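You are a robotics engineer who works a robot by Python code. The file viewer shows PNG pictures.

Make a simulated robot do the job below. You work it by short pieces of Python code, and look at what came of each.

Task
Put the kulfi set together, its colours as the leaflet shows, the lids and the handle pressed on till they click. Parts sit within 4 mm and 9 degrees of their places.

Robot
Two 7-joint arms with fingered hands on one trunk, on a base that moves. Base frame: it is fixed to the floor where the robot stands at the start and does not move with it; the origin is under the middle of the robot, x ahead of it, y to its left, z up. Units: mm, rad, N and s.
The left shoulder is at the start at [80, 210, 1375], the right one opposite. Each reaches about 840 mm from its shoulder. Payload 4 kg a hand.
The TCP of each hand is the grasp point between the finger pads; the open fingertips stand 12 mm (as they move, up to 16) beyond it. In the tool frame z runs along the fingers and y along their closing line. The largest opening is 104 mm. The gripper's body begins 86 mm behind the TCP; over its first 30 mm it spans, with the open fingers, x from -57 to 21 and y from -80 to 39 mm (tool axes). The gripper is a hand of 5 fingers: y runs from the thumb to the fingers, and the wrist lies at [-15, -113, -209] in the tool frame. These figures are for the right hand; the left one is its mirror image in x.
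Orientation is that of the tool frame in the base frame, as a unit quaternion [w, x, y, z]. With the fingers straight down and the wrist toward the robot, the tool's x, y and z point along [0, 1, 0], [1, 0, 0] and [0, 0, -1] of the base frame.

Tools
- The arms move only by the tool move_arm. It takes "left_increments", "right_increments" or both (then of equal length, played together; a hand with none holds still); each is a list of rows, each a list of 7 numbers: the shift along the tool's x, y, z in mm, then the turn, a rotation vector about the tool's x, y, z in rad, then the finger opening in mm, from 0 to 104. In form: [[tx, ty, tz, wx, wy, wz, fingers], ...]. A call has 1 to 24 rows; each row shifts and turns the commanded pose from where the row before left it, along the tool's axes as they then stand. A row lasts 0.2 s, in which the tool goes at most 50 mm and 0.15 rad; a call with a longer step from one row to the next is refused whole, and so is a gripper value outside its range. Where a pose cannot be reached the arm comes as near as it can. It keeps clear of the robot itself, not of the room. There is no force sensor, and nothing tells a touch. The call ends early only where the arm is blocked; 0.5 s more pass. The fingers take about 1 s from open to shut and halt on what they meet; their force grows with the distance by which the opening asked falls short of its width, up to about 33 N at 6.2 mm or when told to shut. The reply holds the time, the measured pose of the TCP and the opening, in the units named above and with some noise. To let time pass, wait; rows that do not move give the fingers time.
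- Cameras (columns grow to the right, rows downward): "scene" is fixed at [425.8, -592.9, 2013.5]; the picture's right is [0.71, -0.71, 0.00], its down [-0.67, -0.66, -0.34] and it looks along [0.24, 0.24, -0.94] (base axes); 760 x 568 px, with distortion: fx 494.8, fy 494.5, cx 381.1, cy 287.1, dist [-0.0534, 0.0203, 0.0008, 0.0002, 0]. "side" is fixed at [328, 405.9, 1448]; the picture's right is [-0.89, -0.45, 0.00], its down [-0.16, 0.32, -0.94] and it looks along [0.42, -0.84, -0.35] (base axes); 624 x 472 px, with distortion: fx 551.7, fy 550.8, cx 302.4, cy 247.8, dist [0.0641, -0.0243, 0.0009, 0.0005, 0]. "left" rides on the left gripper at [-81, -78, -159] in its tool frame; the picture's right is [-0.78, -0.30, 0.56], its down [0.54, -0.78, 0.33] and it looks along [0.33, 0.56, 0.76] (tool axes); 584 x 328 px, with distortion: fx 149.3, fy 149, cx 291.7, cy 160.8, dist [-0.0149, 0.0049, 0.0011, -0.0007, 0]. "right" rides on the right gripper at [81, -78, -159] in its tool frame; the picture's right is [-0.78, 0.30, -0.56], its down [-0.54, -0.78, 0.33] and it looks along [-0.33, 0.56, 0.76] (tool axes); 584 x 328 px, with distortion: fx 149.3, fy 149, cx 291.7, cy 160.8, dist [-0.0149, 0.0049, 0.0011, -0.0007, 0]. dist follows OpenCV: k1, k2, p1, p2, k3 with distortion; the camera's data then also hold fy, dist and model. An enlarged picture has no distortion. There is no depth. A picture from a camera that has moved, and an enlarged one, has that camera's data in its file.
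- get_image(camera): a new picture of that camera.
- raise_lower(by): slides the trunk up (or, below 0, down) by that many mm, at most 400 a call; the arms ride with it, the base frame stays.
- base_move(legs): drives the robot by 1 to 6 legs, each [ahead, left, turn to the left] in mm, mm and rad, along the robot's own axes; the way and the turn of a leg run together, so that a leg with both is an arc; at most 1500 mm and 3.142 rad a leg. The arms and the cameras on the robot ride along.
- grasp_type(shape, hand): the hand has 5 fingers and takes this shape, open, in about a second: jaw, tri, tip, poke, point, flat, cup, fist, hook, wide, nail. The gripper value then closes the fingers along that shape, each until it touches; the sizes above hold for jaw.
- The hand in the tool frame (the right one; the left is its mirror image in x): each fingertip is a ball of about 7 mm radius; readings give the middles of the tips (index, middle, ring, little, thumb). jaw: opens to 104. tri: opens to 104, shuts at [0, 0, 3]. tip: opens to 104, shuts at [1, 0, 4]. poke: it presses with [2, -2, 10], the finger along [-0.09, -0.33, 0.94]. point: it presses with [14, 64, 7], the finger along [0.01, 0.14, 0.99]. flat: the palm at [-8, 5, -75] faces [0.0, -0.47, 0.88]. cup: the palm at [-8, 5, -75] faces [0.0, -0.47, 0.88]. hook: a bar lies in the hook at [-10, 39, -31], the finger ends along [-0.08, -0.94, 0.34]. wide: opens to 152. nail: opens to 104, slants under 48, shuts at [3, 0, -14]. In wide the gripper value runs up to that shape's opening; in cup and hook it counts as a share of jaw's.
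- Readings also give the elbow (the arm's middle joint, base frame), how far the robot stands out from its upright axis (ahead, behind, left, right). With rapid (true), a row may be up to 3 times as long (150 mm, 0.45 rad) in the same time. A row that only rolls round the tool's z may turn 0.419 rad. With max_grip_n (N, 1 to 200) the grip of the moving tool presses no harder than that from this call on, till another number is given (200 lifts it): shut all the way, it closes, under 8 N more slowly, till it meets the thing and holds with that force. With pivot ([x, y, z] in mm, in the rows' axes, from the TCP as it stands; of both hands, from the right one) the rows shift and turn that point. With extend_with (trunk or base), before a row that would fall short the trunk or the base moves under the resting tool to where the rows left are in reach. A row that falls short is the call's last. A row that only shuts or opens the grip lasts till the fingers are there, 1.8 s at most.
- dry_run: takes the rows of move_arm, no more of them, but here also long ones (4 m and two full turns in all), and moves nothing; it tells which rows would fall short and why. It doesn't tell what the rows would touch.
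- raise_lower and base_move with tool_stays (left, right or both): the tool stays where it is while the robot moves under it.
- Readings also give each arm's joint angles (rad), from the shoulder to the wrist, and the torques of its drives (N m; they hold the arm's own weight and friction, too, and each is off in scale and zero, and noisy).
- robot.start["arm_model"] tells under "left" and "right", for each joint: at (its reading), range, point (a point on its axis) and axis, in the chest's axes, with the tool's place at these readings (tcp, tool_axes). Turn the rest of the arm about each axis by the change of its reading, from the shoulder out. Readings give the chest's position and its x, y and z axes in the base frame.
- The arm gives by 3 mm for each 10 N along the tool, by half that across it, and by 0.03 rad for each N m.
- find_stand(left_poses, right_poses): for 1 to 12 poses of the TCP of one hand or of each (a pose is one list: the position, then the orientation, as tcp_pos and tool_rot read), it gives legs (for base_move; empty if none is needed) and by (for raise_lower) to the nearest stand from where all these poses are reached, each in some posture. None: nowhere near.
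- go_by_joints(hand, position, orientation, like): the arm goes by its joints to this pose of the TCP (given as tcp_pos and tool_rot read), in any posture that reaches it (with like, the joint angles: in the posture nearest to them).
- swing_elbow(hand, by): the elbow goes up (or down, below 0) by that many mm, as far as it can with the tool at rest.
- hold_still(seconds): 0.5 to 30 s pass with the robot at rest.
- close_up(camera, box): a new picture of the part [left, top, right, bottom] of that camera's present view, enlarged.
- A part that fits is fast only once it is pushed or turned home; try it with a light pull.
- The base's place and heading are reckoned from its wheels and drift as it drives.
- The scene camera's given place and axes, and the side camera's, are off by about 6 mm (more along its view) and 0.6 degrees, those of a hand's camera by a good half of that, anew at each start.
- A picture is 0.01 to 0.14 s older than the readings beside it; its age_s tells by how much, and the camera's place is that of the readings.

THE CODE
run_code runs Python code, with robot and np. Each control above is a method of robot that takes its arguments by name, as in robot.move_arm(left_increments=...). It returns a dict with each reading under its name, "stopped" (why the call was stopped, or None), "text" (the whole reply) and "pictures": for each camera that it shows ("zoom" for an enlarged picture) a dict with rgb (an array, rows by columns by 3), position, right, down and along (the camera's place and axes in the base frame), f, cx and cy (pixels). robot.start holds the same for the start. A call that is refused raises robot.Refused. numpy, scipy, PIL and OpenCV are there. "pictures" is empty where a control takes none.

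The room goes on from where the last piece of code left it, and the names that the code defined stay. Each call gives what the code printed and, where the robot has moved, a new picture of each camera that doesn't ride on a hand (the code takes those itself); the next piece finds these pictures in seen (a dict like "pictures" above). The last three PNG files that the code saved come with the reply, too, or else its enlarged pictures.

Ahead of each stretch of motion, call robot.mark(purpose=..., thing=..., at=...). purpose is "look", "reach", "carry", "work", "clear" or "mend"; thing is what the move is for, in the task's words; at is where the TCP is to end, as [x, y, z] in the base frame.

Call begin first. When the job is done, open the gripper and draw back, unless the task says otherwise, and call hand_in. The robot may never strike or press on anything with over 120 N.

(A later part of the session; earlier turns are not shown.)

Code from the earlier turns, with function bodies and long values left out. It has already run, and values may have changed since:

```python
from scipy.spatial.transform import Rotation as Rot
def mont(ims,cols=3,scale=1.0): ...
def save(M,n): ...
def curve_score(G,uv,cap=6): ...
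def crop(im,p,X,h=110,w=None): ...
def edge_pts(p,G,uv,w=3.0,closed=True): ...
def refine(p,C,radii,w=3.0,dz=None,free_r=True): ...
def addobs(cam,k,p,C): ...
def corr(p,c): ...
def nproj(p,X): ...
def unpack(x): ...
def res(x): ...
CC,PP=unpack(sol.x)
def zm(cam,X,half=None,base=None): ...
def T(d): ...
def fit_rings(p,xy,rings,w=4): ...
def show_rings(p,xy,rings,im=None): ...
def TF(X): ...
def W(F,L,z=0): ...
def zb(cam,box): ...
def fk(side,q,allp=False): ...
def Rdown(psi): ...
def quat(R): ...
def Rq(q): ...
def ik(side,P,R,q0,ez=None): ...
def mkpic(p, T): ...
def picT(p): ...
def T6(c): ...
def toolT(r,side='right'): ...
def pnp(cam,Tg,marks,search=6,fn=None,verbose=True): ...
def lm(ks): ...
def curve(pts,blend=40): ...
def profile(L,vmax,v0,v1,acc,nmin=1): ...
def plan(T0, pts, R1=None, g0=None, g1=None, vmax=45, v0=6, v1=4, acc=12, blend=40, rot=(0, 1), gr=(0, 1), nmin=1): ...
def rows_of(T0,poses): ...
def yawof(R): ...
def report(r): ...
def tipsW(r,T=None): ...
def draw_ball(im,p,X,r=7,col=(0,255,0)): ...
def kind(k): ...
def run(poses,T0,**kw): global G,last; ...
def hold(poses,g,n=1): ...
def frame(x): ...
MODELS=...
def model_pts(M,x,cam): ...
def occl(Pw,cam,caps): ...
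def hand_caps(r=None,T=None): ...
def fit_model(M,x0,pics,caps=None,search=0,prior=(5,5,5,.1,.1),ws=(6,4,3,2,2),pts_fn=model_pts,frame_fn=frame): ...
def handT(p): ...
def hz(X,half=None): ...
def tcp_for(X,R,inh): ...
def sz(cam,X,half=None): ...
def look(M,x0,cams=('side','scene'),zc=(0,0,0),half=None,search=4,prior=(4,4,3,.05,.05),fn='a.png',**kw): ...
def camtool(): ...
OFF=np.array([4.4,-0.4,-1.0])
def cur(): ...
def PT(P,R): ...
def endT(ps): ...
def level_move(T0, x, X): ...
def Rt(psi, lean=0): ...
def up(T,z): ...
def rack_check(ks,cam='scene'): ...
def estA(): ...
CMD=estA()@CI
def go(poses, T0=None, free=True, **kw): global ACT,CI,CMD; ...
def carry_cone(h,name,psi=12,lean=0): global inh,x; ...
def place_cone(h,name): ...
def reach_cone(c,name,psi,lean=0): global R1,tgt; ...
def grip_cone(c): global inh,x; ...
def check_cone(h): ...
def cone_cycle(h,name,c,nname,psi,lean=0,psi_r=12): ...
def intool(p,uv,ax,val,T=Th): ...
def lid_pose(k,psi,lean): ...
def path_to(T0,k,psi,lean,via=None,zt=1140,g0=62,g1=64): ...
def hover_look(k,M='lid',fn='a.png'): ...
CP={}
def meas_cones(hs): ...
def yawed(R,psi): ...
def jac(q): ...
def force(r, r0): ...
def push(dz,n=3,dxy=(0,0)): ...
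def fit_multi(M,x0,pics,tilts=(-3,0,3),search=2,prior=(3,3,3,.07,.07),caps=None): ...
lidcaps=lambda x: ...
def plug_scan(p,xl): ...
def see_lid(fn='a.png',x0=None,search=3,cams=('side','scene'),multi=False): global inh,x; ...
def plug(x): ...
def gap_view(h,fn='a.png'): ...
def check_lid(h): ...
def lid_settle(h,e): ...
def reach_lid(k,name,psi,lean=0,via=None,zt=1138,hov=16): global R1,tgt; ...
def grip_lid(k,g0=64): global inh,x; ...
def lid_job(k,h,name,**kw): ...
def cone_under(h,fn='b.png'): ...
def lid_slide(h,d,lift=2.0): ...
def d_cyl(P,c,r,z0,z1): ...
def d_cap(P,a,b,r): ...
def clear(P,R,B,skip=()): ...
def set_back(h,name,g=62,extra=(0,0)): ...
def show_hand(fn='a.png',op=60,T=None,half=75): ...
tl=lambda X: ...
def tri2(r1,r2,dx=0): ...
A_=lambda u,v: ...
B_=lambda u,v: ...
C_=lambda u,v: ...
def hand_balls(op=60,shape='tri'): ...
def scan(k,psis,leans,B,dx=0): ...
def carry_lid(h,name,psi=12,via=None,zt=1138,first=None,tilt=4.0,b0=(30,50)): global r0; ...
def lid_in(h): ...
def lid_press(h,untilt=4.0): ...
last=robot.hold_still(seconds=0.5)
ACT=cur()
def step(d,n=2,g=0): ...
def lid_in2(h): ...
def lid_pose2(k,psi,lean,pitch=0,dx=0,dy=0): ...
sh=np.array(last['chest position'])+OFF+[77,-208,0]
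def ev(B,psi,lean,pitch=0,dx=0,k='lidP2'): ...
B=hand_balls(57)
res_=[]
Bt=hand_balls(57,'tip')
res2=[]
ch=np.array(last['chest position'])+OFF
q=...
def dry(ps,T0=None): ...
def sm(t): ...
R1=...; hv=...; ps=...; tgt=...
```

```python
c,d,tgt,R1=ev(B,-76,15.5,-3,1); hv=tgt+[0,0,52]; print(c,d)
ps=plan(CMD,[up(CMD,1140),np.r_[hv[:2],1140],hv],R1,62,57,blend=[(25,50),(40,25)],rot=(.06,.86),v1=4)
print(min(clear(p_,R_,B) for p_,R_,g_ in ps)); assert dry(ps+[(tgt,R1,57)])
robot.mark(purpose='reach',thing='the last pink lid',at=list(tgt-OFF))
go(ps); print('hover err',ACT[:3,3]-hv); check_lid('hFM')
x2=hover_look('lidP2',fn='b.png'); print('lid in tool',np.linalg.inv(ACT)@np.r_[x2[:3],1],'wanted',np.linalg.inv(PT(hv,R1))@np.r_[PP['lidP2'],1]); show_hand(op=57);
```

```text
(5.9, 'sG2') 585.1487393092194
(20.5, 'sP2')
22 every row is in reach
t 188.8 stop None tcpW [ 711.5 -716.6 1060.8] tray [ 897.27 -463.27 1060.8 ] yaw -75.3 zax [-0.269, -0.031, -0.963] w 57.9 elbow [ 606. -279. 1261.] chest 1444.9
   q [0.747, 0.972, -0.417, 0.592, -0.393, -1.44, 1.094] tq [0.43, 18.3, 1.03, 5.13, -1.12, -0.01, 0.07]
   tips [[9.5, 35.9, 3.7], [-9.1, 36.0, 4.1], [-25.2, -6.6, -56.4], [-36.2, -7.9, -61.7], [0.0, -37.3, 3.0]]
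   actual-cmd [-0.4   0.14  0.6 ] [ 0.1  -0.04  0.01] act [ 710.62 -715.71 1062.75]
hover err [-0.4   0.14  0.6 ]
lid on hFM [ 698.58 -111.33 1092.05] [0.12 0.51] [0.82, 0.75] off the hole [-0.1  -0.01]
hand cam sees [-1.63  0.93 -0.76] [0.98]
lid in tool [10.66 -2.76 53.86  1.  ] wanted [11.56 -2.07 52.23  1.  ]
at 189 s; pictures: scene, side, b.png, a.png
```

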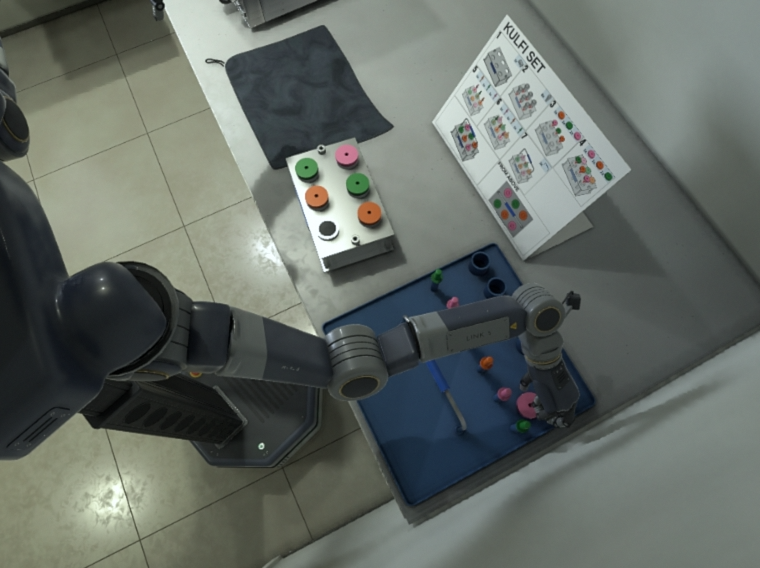

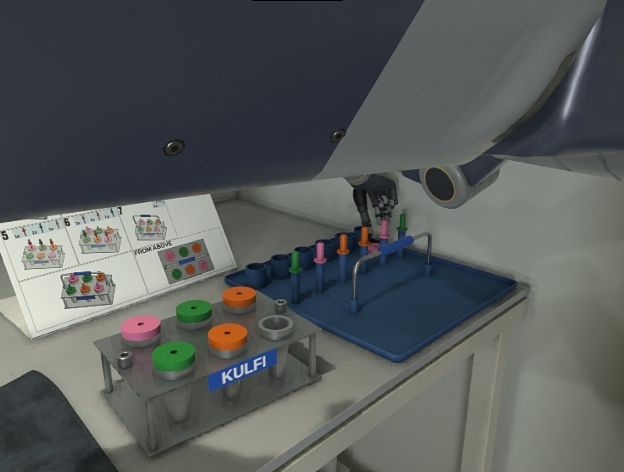

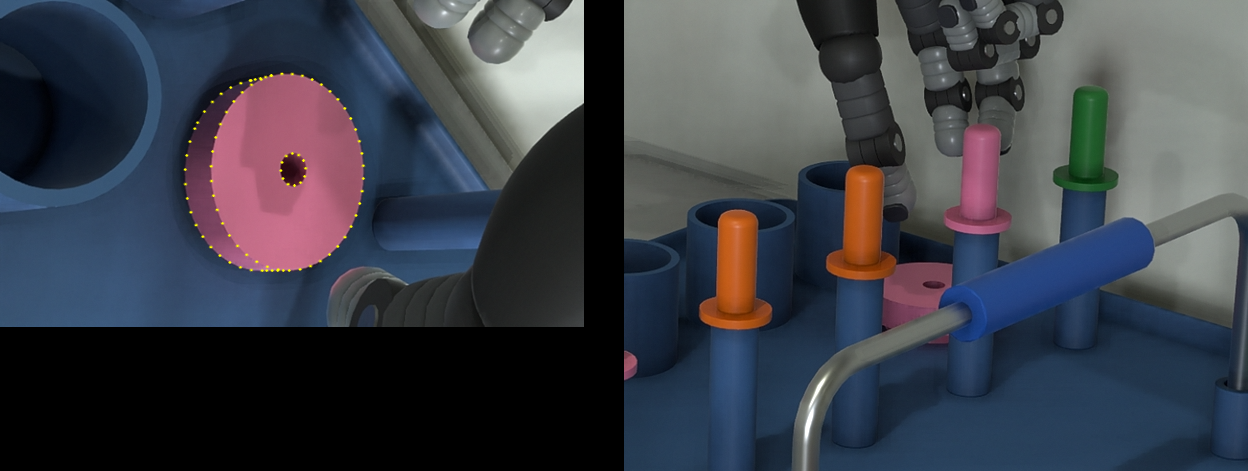

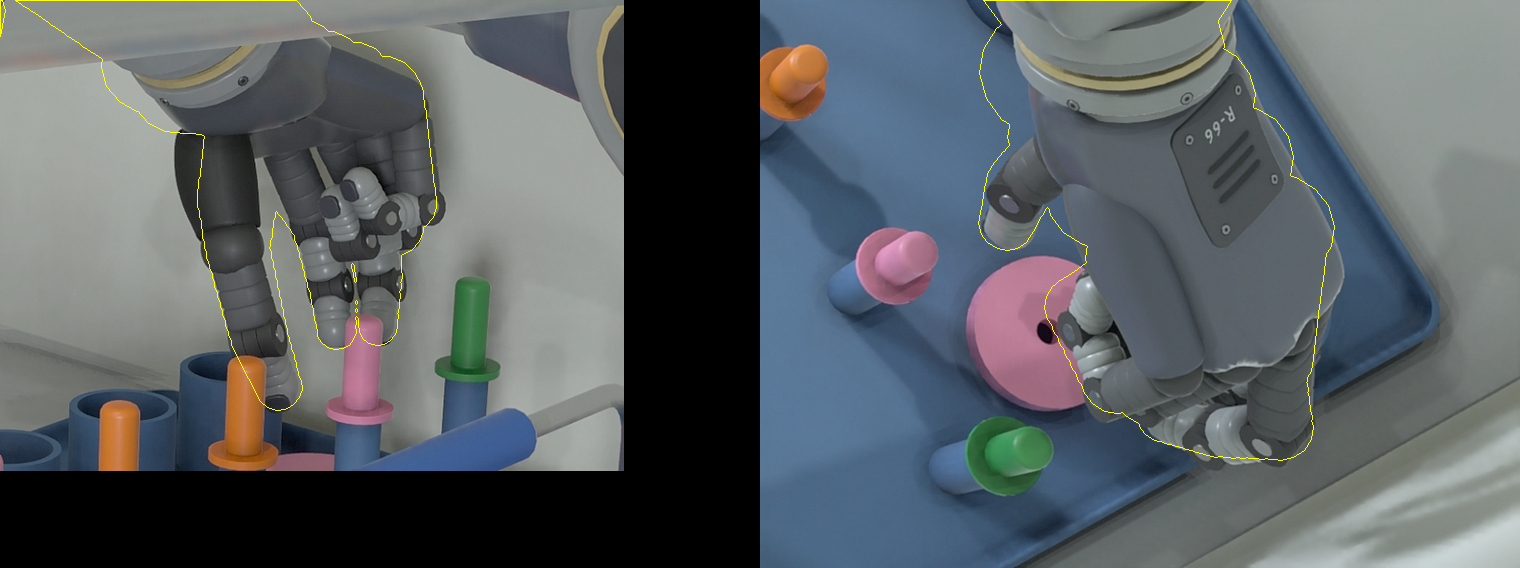

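```python
T0=PT(CMD[:3,3]+[.2,-.2,.6],CMD[:3,:3]); r0=last
go(plan(T0,[tgt+[0,0,9]],R1,57,57,vmax=14,v0=6,v1=3,acc=5),T0=T0); print('F',force(last,r0))
x2=hover_look('lidP2',fn='b.png'); print('lid in tool',np.linalg.inv(ACT)@np.r_[x2[:3],1],'wanted',np.linalg.inv(PT(tgt+[0,0,9],R1))@np.r_[PP['lidP2'],1]); show_hand(op=57);
```

```text
t 190.2 stop None tcpW [ 711.4 -716.9 1017.4] tray [ 897.27 -463.59 1017.4 ] yaw -75.2 zax [-0.27, -0.029, -0.962] w 57.9 elbow [ 610. -273. 1261.] chest 1444.9
   q [0.716, 0.976, -0.419, 0.428, -0.405, -1.314, 1.18] tq [0.09, 18.41, 1.08, 5.01, -1.04, 0.02, 0.11]
   tips [[9.5, 35.9, 3.7], [-9.1, 36.0, 4.1], [-25.2, -6.6, -56.4], [-36.2, -7.9, -61.7], [0.0, -37.3, 3.0]]
   actual-cmd [-0.4  -0.22 -1.3 ] [ 0.05 -0.02  0.03] act [ 710.41 -715.87 1017.26]
F [-0.3  -0.38 -0.03]
hand cam sees [-1.59  0.35 -1.6 ] [1.0]
lid in tool [-0.99 -0.19 10.82  1.  ] wanted [ 0.07  0.1  10.85  1.  ]
at 190 s; pictures: scene, side, b.png, a.png
```

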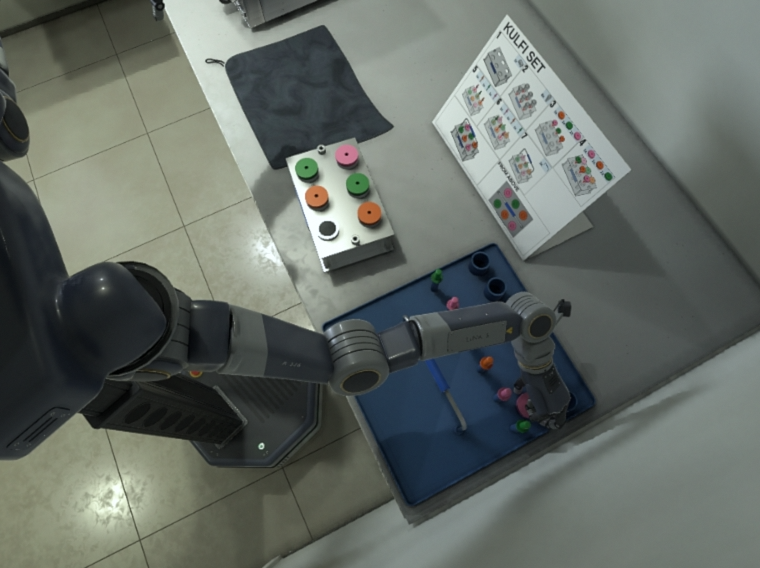

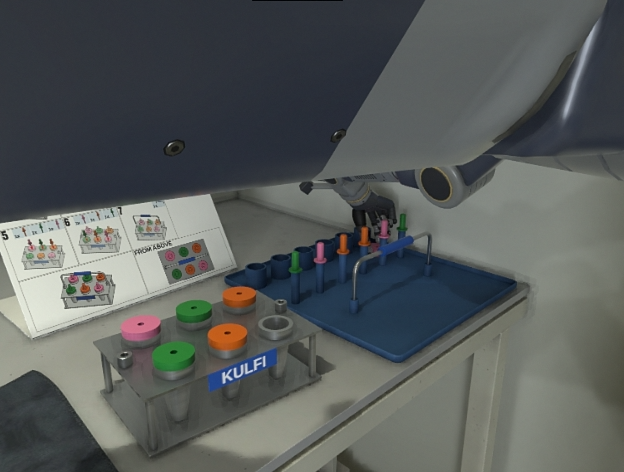

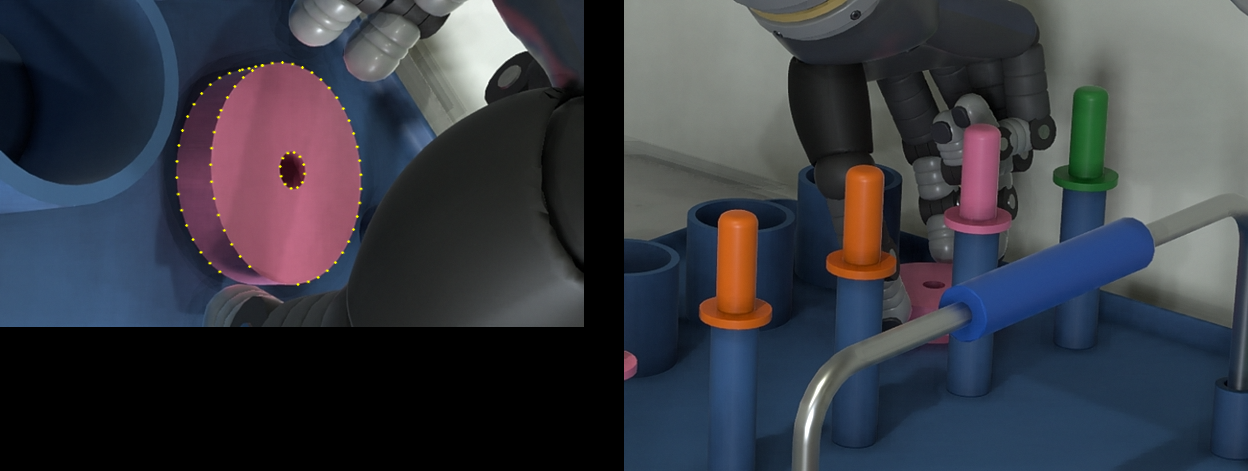

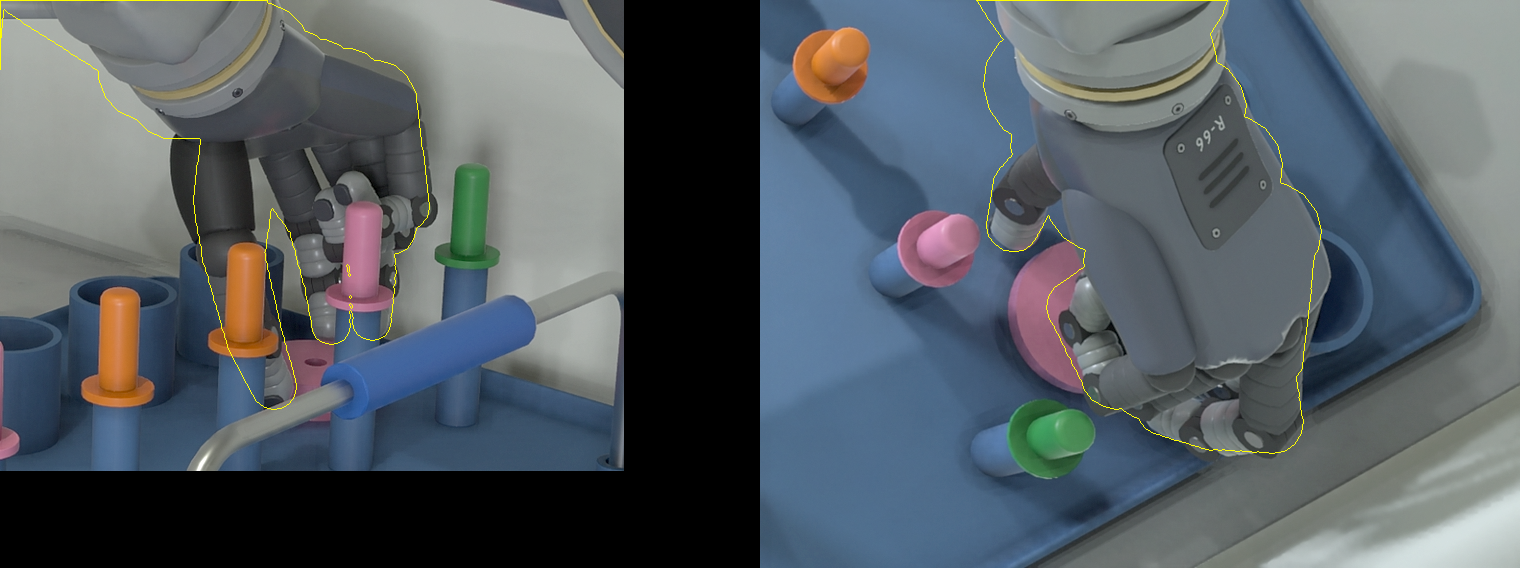

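```python
P_=CMD[:3,3].copy(); d=np.array([-.5,0,-8.7])
go([(P_+d*.55,R1,57),(P_+d,R1,56)]+[(P_+d,R1,0)]*4,max_grip_n=25); print('F',force(last,r0))
x,q,pics=look(MODELS['lid'],np.r_[PP['lidP2'],0,0],cams=('right','scene'),search=2,fn='b.png'); print(x[:3]-PP['lidP2'],np.degrees(x[3:]),q); inh=(np.linalg.inv(CMD)@np.r_[x[:3],1])[:3]; print('inh',inh); meas_cones(['hFR'])
```

```text
t 192.5 stop None tcpW [ 710.5 -714.8 1008.4] tray [ 895.77 -461.87 1008.4 ] yaw -75.3 zax [-0.27, -0.029, -0.962] w 38.5 elbow [ 615. -269. 1257.] chest 1444.9
   q [0.709, 0.977, -0.419, 0.393, -0.407, -1.288, 1.197] tq [0.18, 18.38, 0.76, 5.17, -1.01, -0.08, 0.11]
   tips [[9.0, 27.4, 3.5], [-10.4, 27.5, 2.7], [-24.9, -5.7, -61.7], [-35.3, -8.1, -67.5], [1.2, -29.4, 2.5]]
   actual-cmd [ 0.77  0.05 -0.66] [ 0.11  0.   -0.01] act [ 710.9  -715.64 1008.72]
F [ 0.01 -0.7  -0.43]
[-0.5   1.    0.08] [-0.4   0.77] [0.93, 0.29]
inh [-2.52 -0.18  1.09]
hFR [ 666.32 -179.52 1080.81] [0.16 0.21] [0.86, 0.78] [-0.24  0.82]
at 193 s; pictures: scene, side, b.png
```

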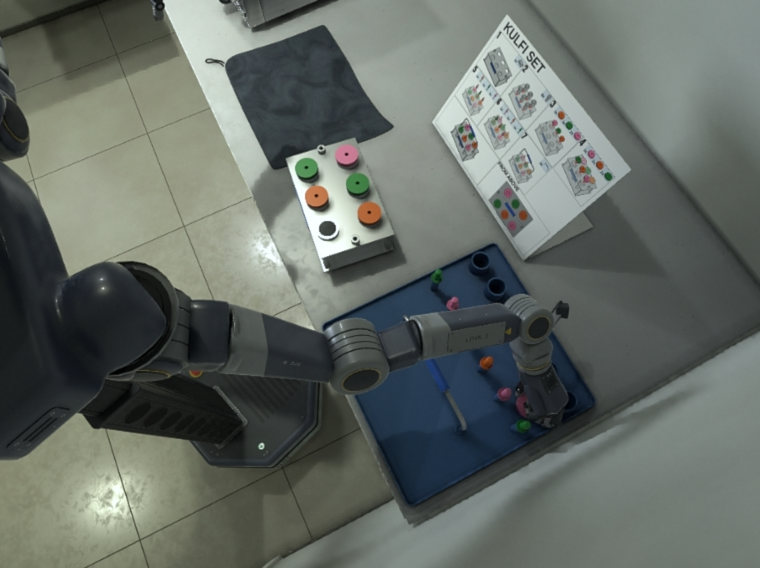

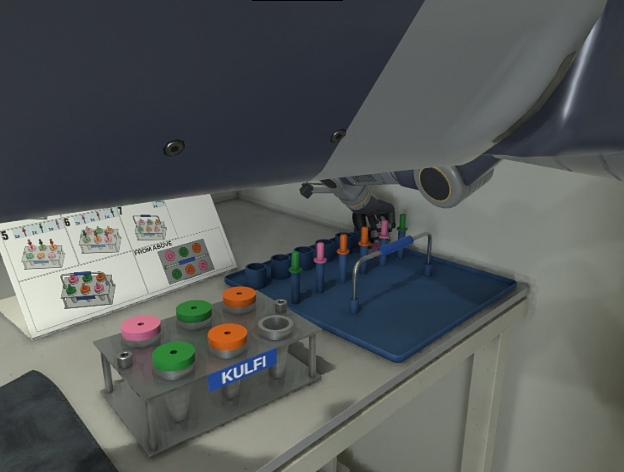

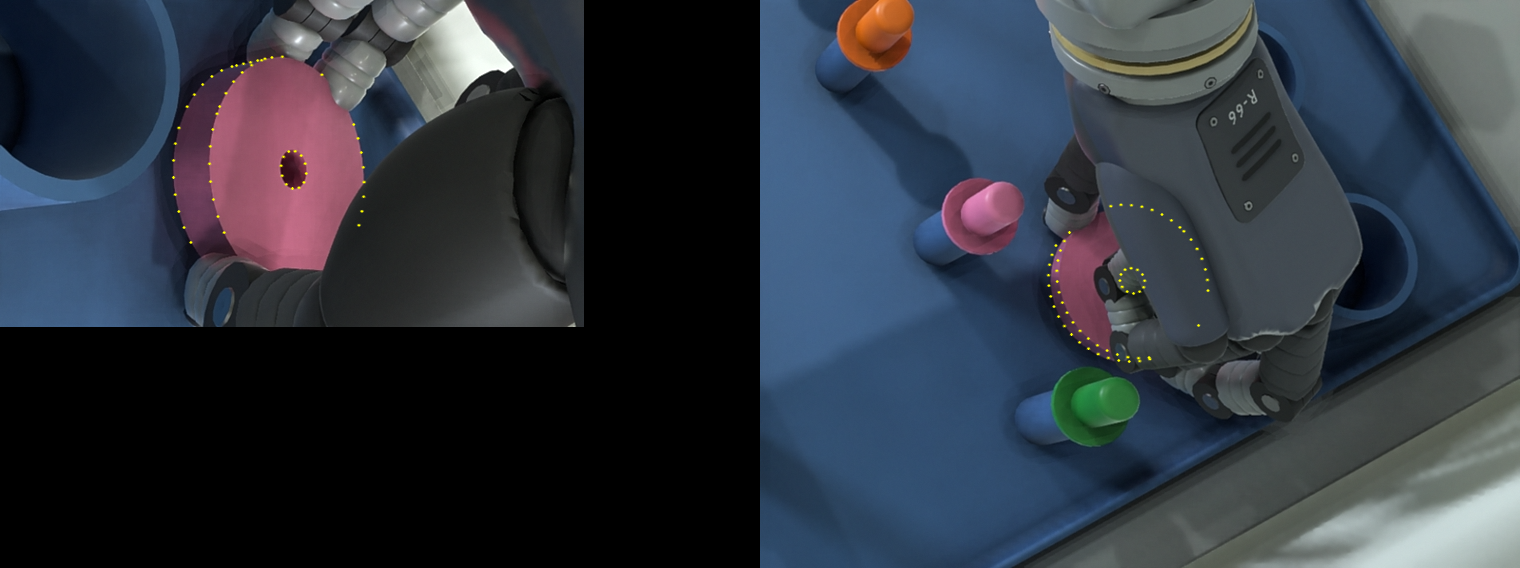

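```python
def carry_lid(h,name,psi=12,via=None,zt=1138,b0=(30,50),rot=(.25,.8)):
    global r0
    R1=yawed(CMD[:3,:3],psi); t=tcp_for(CP[h]+[0,0,23],R1,inh)
    pts=[up(CMD,zt)]+([W(*via,zt)] if via else [])+[np.r_[t[:2],zt],t]
    ps=plan(CMD,pts,R1,0,0,blend=[b0]+([150] if via else [])+[(60,18)],rot=rot,v1=2)
    print(len(ps),min(clear(p_,R_,hand_balls(42)) for p_,R_,g_ in ps)); assert dry(ps)
    robot.mark(purpose='carry',thing=name,at=list(t-[0,0,12]-OFF))
    go(ps); r0=last; see_lid(x0=np.r_[(CMD@np.r_[inh,1])[:3],0,0],search=4); print('plug',plug(x)-CP[h])
carry_lid('hFR','the pink lid',psi=15,zt=1142,b0=(22,50),rot=(.18,.93))
```

```text
23 (9.1, 'c6')
23 every row is in reach
t 198.4 stop None tcpW [ 664.2 -177.  1103.1] tray [ 686.44   35.68 1103.1 ] yaw 15.2 zax [0.029, -0.27, -0.962] w 37.2 elbow [ 455. -198. 1147.] chest 1443.0
   q [0.382, 0.237, -1.117, 1.958, -0.445, -1.702, 0.583] tq [0.02, 6.49, 1.52, 5.35, -1.0, 0.34, 0.05]
   tips [[9.4, 26.2, 3.4], [-8.8, 28.2, 3.7], [-25.7, -4.9, -65.8], [-36.4, -5.7, -71.4], [-1.5, -28.4, 2.9]]
   actual-cmd [-1.95  0.66  0.67] [0.07 0.16 0.29] act [ 664.67 -176.16 1104.87]
lid [ 664.63 -180.47 1104.21] [-0.26  0.31] [0.84, 0.68] inh [-3.97  0.12  1.79]
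plug [-1.72 -1.05  6.19]
at 198 s; pictures: scene, side, a.png
```

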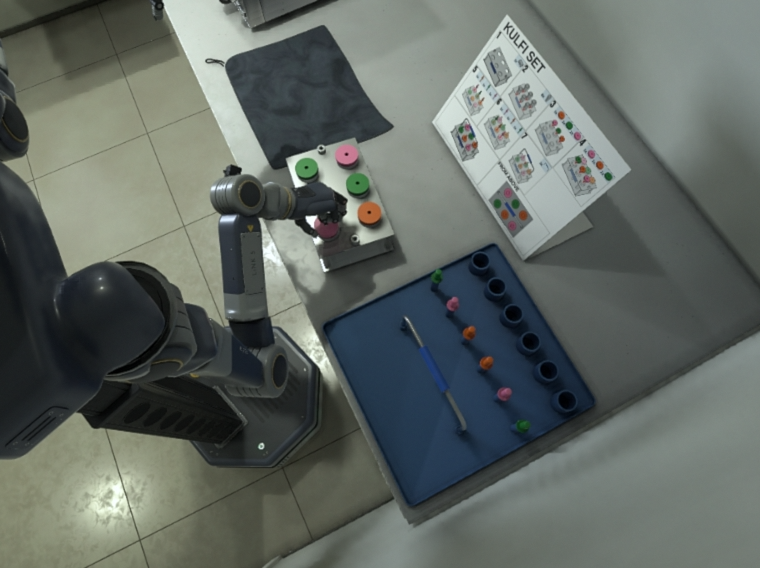

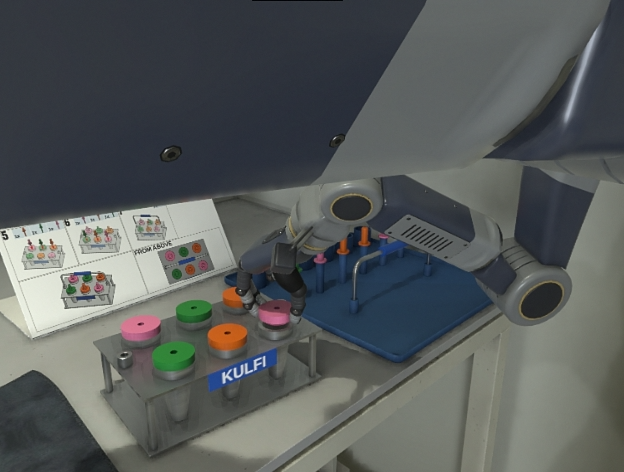

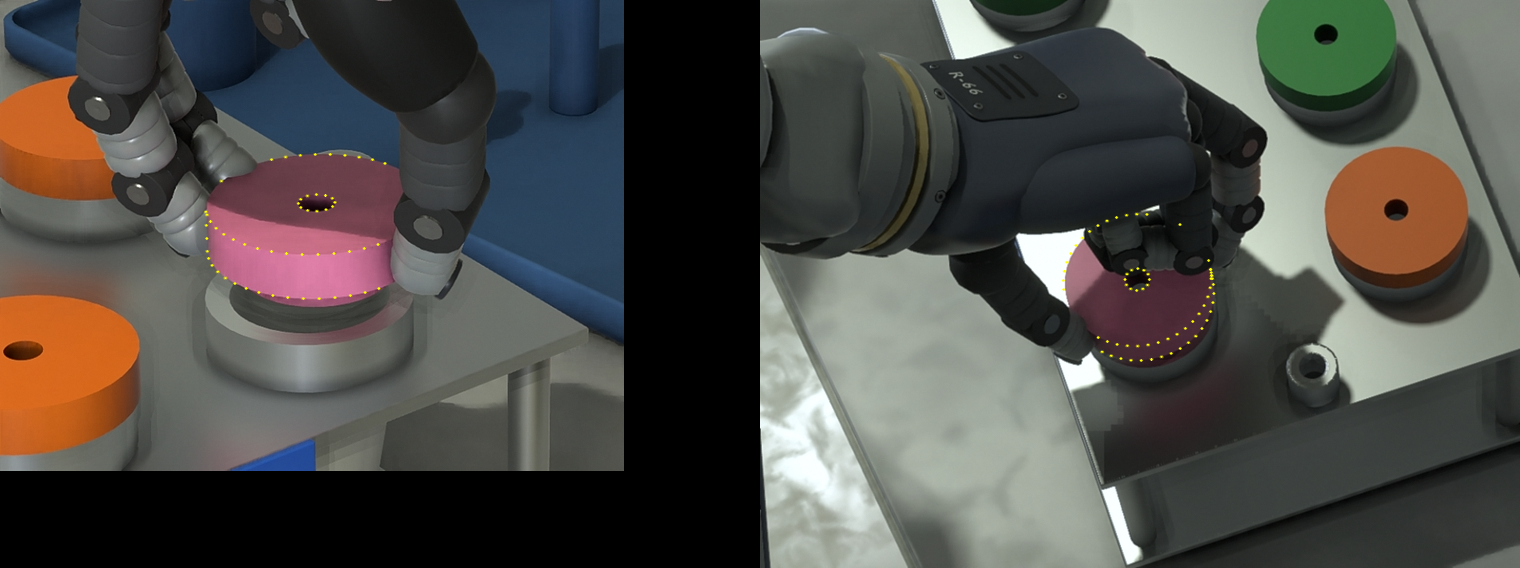

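```python
robot.mark(purpose='work',thing='the pink lid',at=list(CMD[:3,3]-[0,0,12]-OFF))
e=lid_in2('hFR')
if e[2]<-1.9: lid_press('hFR',0)
```

```text
t 199.1 stop None tcpW [ 668.2 -176.  1097.2] tray [ 689.94   37.86 1097.2 ] yaw 15.2 zax [0.031, -0.268, -0.963] w 37.2 elbow [ 456. -193. 1149.] chest 1443.0
   q [0.386, 0.232, -1.117, 1.939, -0.449, -1.679, 0.588] tq [0.65, 5.52, 1.37, 5.35, -1.06, 0.37, -0.01]
   tips [[9.4, 26.2, 3.4], [-8.8, 28.2, 3.7], [-25.7, -4.9, -65.8], [-36.4, -5.7, -71.4], [-1.5, -28.4, 2.9]]
   actual-cmd [-0.8  -0.63 -1.93] [0.08 0.12 0.05] act [ 666.85 -176.31 1097.81]
F [0.27 0.37 0.86]
lid [ 667.37 -179.22 1098.45] [-0.28  0.22] [0.89, 0.76] inh [-2.95  0.69  0.19]
plug [1.04 0.18 0.44]
t 200.0 stop None tcpW [ 667.1 -176.5 1095.1] tray [ 689.05   37.04 1095.1 ] yaw 15.1 zax [0.029, -0.27, -0.962] w 37.1 elbow [ 449. -191. 1150.] chest 1443.0
   q [0.389, 0.22, -1.121, 1.934, -0.457, -1.67, 0.59] tq [-0.1, 6.34, 1.7, 5.56, -1.04, 0.27, 0.14]
   tips [[9.4, 26.2, 3.4], [-8.8, 28.2, 3.7], [-25.7, -4.9, -65.8], [-36.4, -5.7, -71.4], [-1.5, -28.4, 2.9]]
   actual-cmd [ 0.23  0.57 -2.04] [-0.09  0.14  0.19] act [ 666.83 -175.29 1094.57]
F [ 0.62  0.1  -0.6 ]
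lid [ 666.1  -178.52 1095.23] [-0.4   0.27] [0.93, 0.68] inh [-3.32 -0.56  0.22]
plug [-0.24  0.86 -2.79]
t 201.3 stop None tcpW [ 666.9 -175.3 1088.1] tray [ 688.49   38.12 1088.1 ] yaw 15.0 zax [0.047, -0.269, -0.962] w 38.3 elbow [ 439. -196. 1144.] chest 1443.1
   q [0.407, 0.188, -1.124, 1.915, -0.489, -1.618, 0.59] tq [0.0, -1.61, 0.5, -0.59, 1.66, -0.61, 0.12]
   tips [[9.4, 26.2, 3.4], [-9.5, 27.3, 2.9], [-25.7, -4.9, -65.8], [-36.4, -5.7, -71.4], [-1.5, -28.4, 2.9]]
   actual-cmd [ 1.27 -1.18 10.5 ] [-0.08 -0.77  0.07] act [ 667.87 -177.05 1088.93]
F [ 0.81 -2.06 21.26]
lid [ 666.14 -179.38 1091.99] [0.19 0.35] [0.93, 0.58] inh [-3.17 -1.42 -2.39]
pressed: above seat -0.06055534827919473
t 202.4 stop None tcpW [ 667.6 -176.4 1095.7] tray [ 689.5    37.29 1095.7 ] yaw 15.2 zax [0.033, -0.271, -0.962] w 37.4 elbow [ 451. -196. 1148.] chest 1443.5
   q [0.38, 0.222, -1.112, 1.936, -0.459, -1.672, 0.588] tq [-0.32, 6.63, 1.47, 5.26, -0.96, 0.45, 0.17]
   tips [[9.4, 26.2, 3.4], [-8.9, 26.7, 3.8], [-25.7, -4.9, -65.8], [-36.4, -5.7, -71.4], [0.0, -29.3, 3.5]]
   actual-cmd [ 0.2   0.35 -0.19] [-0.07  0.05  0.14] act [ 666.8  -175.51 1097.24]
F [-0.51 -0.58  0.18]
lid [ 666.64 -178.76 1097.53] [-1.36  0.68] [0.91, 0.74] inh [-3.21  0.    0.59]
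pulled: above seat 5.48080868091165
at 202 s; pictures: scene, side, a.png, b.png
```

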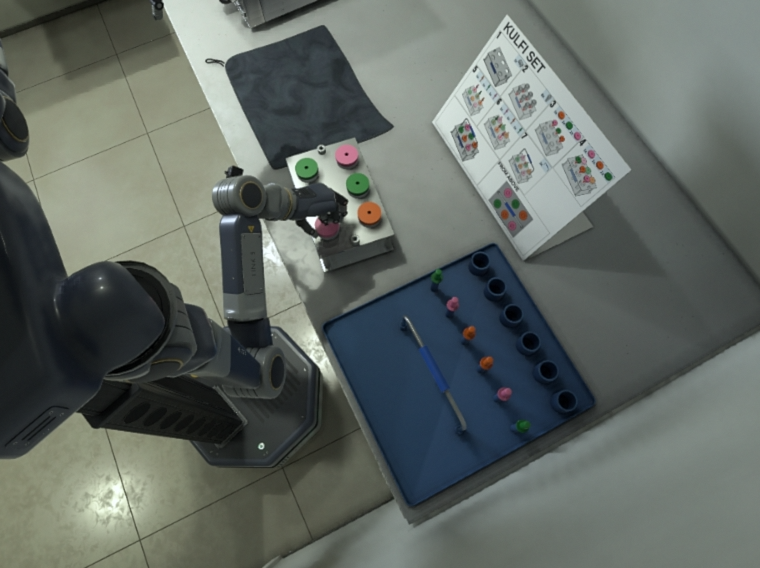

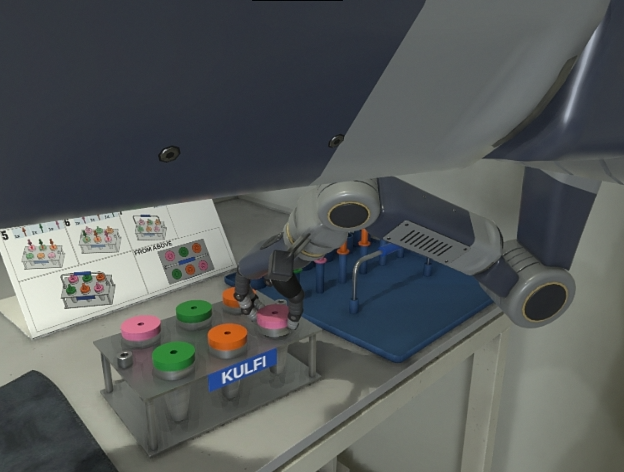

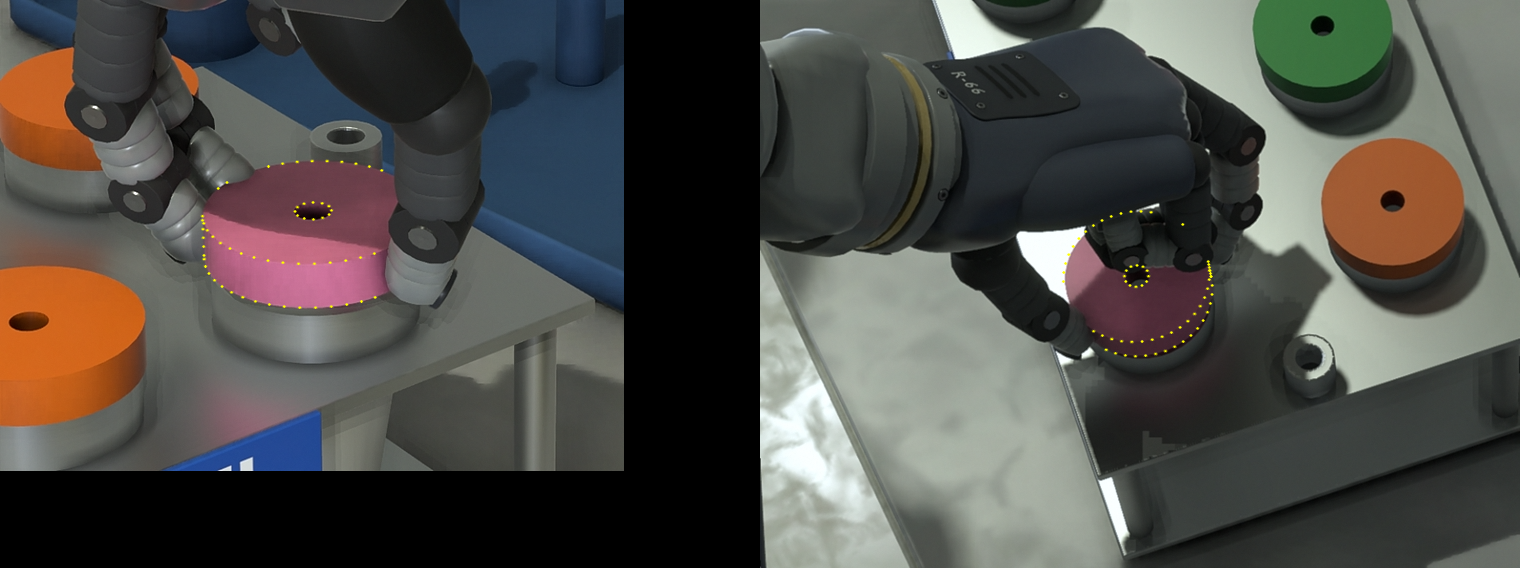

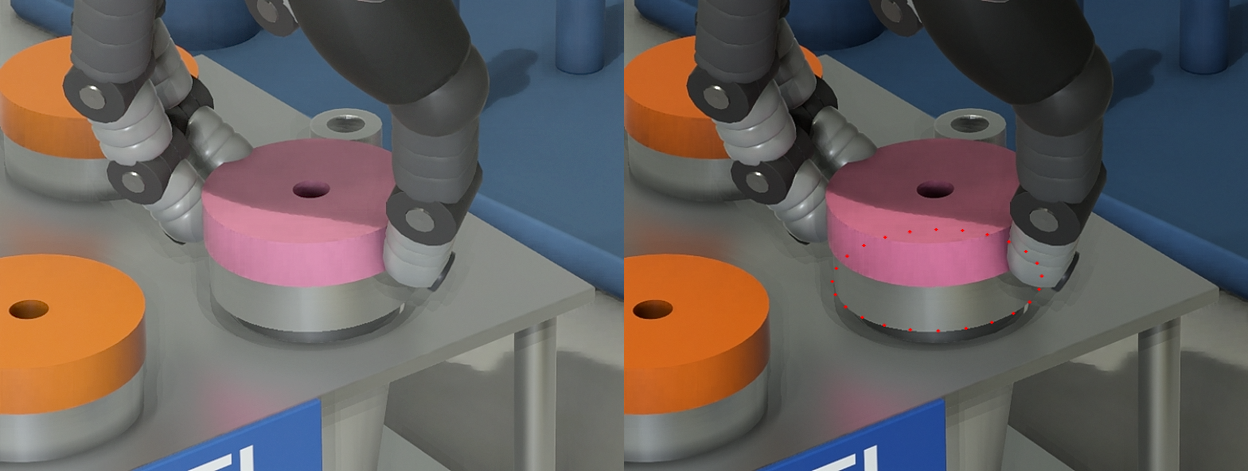

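```python
set_back('hFR','the pink lid')
def reach_stick(k,name,psi=0,lean=0,zt=1145,g0=62,via=None):
    global tgt,R1
    R1=Rt(psi,lean); tgt=PP[k]+[0,0,-13]-R1@np.array([0,2.0,7.0]); hv=tgt+[0,0,22]
    ps=plan(CMD,[up(CMD,zt)]+([W(*via,zt)] if via else [])+[np.r_[hv[:2],zt],hv],R1,g0,34,blend=[(22,50)]+([150] if via else [])+[(60,25)],rot=(.1,.8),gr=(.2,.8))
    assert dry(ps+[(tgt,R1,34)])
    robot.mark(purpose='reach',thing=name,at=list(tgt-OFF))
    go(ps); print('hover err',ACT[:3,3]-hv)
reach_stick('sP1','a pink stick')
LP={}
for h in ('hBL','hBM','hBR','hFL','hFM','hFR'): LP[h]=check_lid(h)[:3]
MODELS['stick']=dict(rings=[(12,0),(12,-3)],segs=[(6,3,6,28)],solid=[(12,-3,0),(6,0,31)])
x,q,pics=look(MODELS['stick'],np.r_[PP['sP1'][:2],1059,0,0],cams=('side','right'),zc=(0,0,25),search=2); print(x[:3]-np.r_[PP['sP1'][:2],1059],np.degrees(x[3:]),q)
```

```text
t 204.3 stop None tcpW [ 666.7 -178.8 1090.3] tray [ 689.38   34.73 1090.3 ] yaw 15.2 zax [0.033, -0.271, -0.962] w 61.6 elbow [ 445. -194. 1145.] chest 1443.6
   q [0.401, 0.192, -1.115, 1.93, -0.478, -1.641, 0.576] tq [0.0, 5.67, 1.41, 5.11, -0.93, 0.35, 0.09]
   tips [[8.4, 37.3, 3.5], [-9.8, 37.8, 4.6], [-24.9, -7.6, -56.4], [-36.1, -7.2, -61.3], [0.0, -39.0, 3.3]]
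   actual-cmd [0.79 0.53 0.12] [-0.06  0.03  0.12] act [ 667.31 -176.53 1091.77]
13 every row is in reach
t 207.7 stop None tcpW [ 733.1 -473.7 1106.2] tray [ 843.19 -225.49 1106.2 ] yaw 0.1 zax [-0.0, -0.003, -1.0] w 31.8 elbow [ 468. -252. 1164.] chest 1444.0
   q [1.005, 0.415, -0.62, 1.714, 0.258, -1.396, 0.009] tq [0.16, 10.01, 1.71, 5.37, -0.26, 0.5, 0.08]
   tips [[8.7, 24.8, 3.8], [-9.2, 24.3, 4.1], [-25.2, -7.0, -55.5], [-36.1, -7.2, -61.3], [-0.3, -24.8, 2.3]]
   actual-cmd [-0.69 -1.02 -0.24] [-0.24  0.08  0.07] act [ 732.57 -473.57 1106.76]
hover err [-0.69 -1.02 -0.24]
lid on hBL [ 814.88  -80.49 1091.91] [0.14 0.39] [0.81, 0.84] off the hole [0.82 0.75]
lid on hBM [ 781.55 -150.21 1091.87] [0.19 0.41] [0.81, 0.82] off the hole [-0.52  0.01]
lid on hBR [ 750.37 -218.4  1091.96] [0.17 0.34] [0.82, 0.75] off the hole [0.28 0.69]
lid on hFL [ 730.17  -43.56 1091.95] [0.09 0.54] [0.72, 0.76] off the hole [-0.5  -1.11]
lid on hFM [ 698.58 -111.33 1092.05] [0.12 0.51] [0.83, 0.75] off the hole [-0.1  -0.01]
lid on hFR [ 665.77 -180.6  1092.  ] [0.05 0.49] [0.83, 0.84] off the hole [-0.79 -0.26]
[-0.11  1.07  0.39] [0.27 1.28] [0.63, 0.65]
at 208 s; pictures: scene, side, a.png
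```

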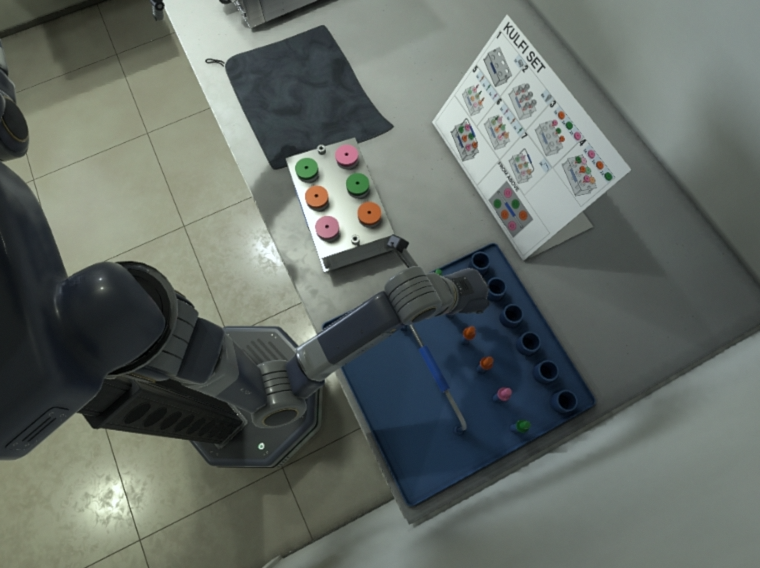

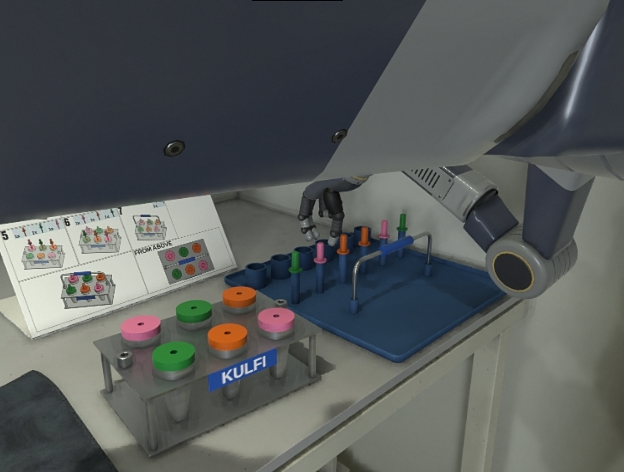

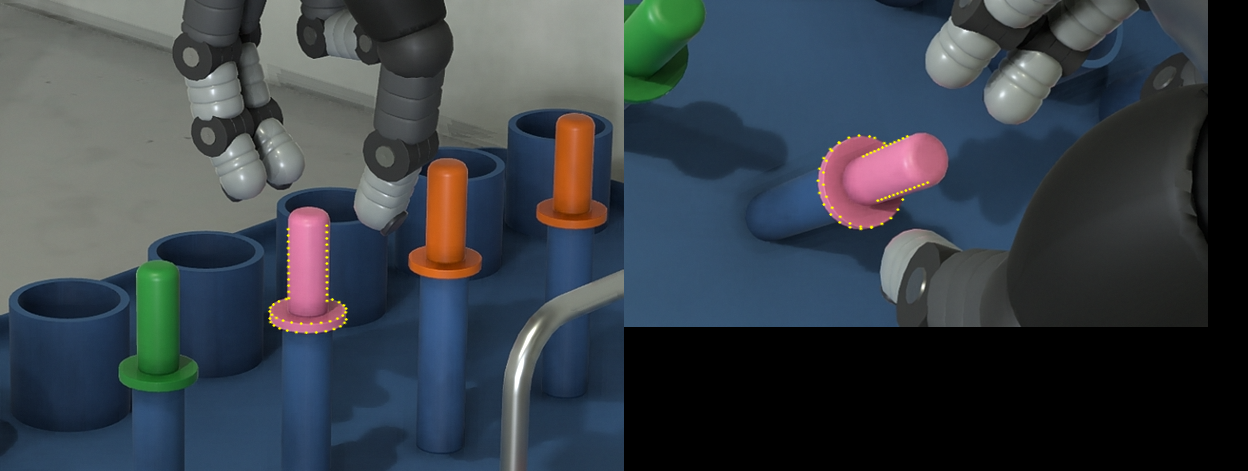

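```python
def grip_stick(k,f=10):
    global x,inh,r0
    T0=PT(ACT[:3,3]*.4+CMD[:3,3]*.6,CMD[:3,:3]); r0=last
    ps=plan(T0,[tgt],R1,34,22,v0=6,v1=3,acc=5)
    go(hold(ps,0,4),T0=T0,max_grip_n=f)
    x,q,pics=look(MODELS['stick'],np.r_[PP[k][:2],1059,0,0],cams=('side','right'),zc=(0,0,15),search=2,fn='b.png'); print(x[:3]-np.r_[PP[k][:2],1059],np.degrees(x[3:]),q)
    inh=(np.linalg.inv(CMD)@np.r_[x[:3],1])[:3]; print('collar in hand',inh)
grip_stick('sP1')
```

```text
t 210.5 stop None tcpW [ 733.3 -472.9 1083.3] tray [ 843.13 -224.67 1083.3 ] yaw 0.1 zax [-0.0, -0.003, -1.0] w 4.5 elbow [ 460. -241. 1159.] chest 1444.0
   q [1.009, 0.372, -0.623, 1.677, 0.237, -1.326, -0.01] tq [0.25, 10.09, 1.88, 5.73, -0.17, 0.44, 0.09]
   tips [[8.8, 8.7, 3.9], [-8.9, 8.7, 3.8], [-25.5, -6.2, -59.7], [-36.2, -7.3, -65.6], [0.2, -10.1, 2.1]]
   actual-cmd [ 0.97 -0.22 -0.91] [-0.11  0.03  0.04] act [ 734.45 -472.44 1084.18]
[-0.77  2.3   1.05] [-0.54  1.72] [0.85, 0.33]
collar in hand [ 1.55  0.24 24.85]
at 210 s; pictures: scene, side, b.png
```

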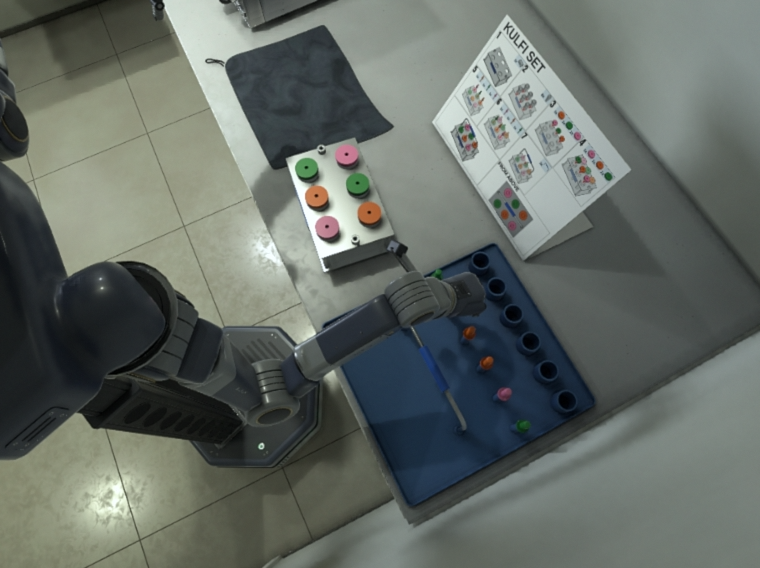

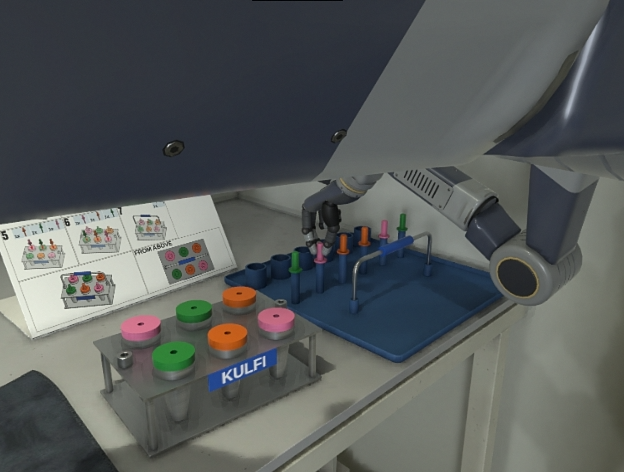

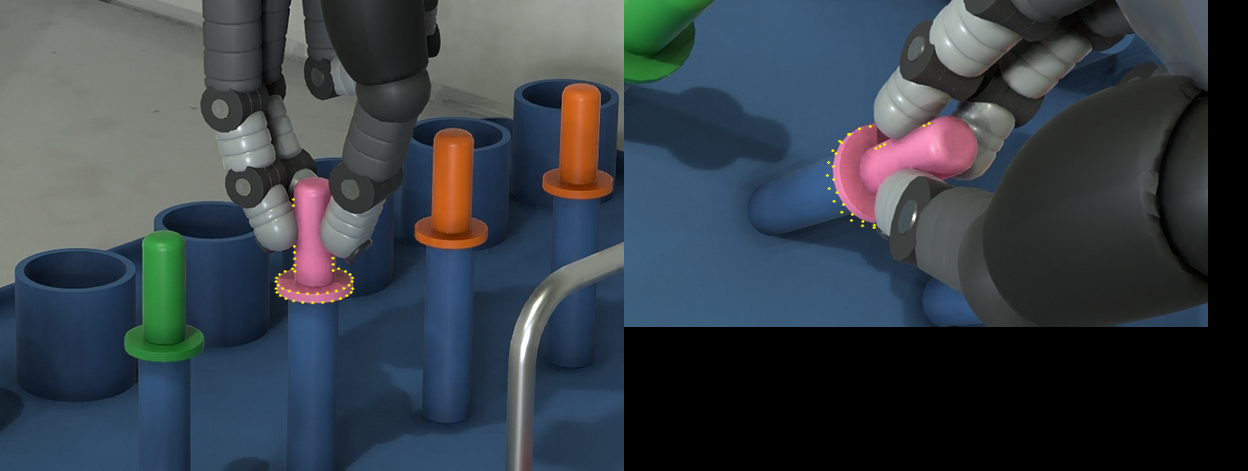

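```python
def carry_stick(h,name,psi=12,zh=1197,zt=1205,pre=None):
    global r0
    R1=yawed(CMD[:3,:3],psi)
    if pre is not None: R1=R1@Rot.from_rotvec(pre).as_matrix()
    t=np.r_[(LP[h]-R1@inh)[:2],zh]
    ps=plan(CMD,[up(CMD,zt),np.r_[t[:2],zt],t],R1,0,0,blend=[(45,60),(50,zt-zh)],rot=(.25,.85),v0=4,v1=2,acc=10)
    assert dry(ps+[(t-[0,0,75],R1,0)])
    robot.mark(purpose='carry',thing=name,at=list(np.r_[t[:2],1121]-OFF))
    go(ps); r0=last
carry_stick('hBL','the pink stick')
X=(CMD@np.r_[inh,1])[:3]; pa=sz('side',X-[0,0,25],60); pb=sz('scene',X-[0,0,35]); pc,_=hz(X-[0,0,25],50)
save(mont([pa['rgb'],pb['rgb'],pc['rgb']],2),'a.png'); print(X)
```

```text
17 every row is in reach
t 214.4 stop None tcpW [ 815.4  -80.1 1195.2] tray [ 800.55  174.35 1195.2 ] yaw 11.9 zax [-0.0, -0.006, -1.0] w 3.8 elbow [ 618. -114. 1252.] chest 1442.3
   q [-0.016, 0.915, -0.766, 1.431, 0.131, -1.682, 0.85] tq [0.38, 14.98, 3.11, 4.63, -0.81, 0.38, 0.03]
   tips [[8.8, 8.7, 3.9], [-8.9, 8.1, 3.9], [-24.3, -5.2, -65.2], [-37.3, -5.4, -70.2], [0.2, -10.1, 2.1]]
   actual-cmd [ 0.58  0.39 -1.47] [-0.32 -0.02 -0.14] act [ 815.08  -81.62 1195.53]
[ 815.2   -80.37 1171.4 ]
at 214 s; pictures: scene, side, a.png
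```

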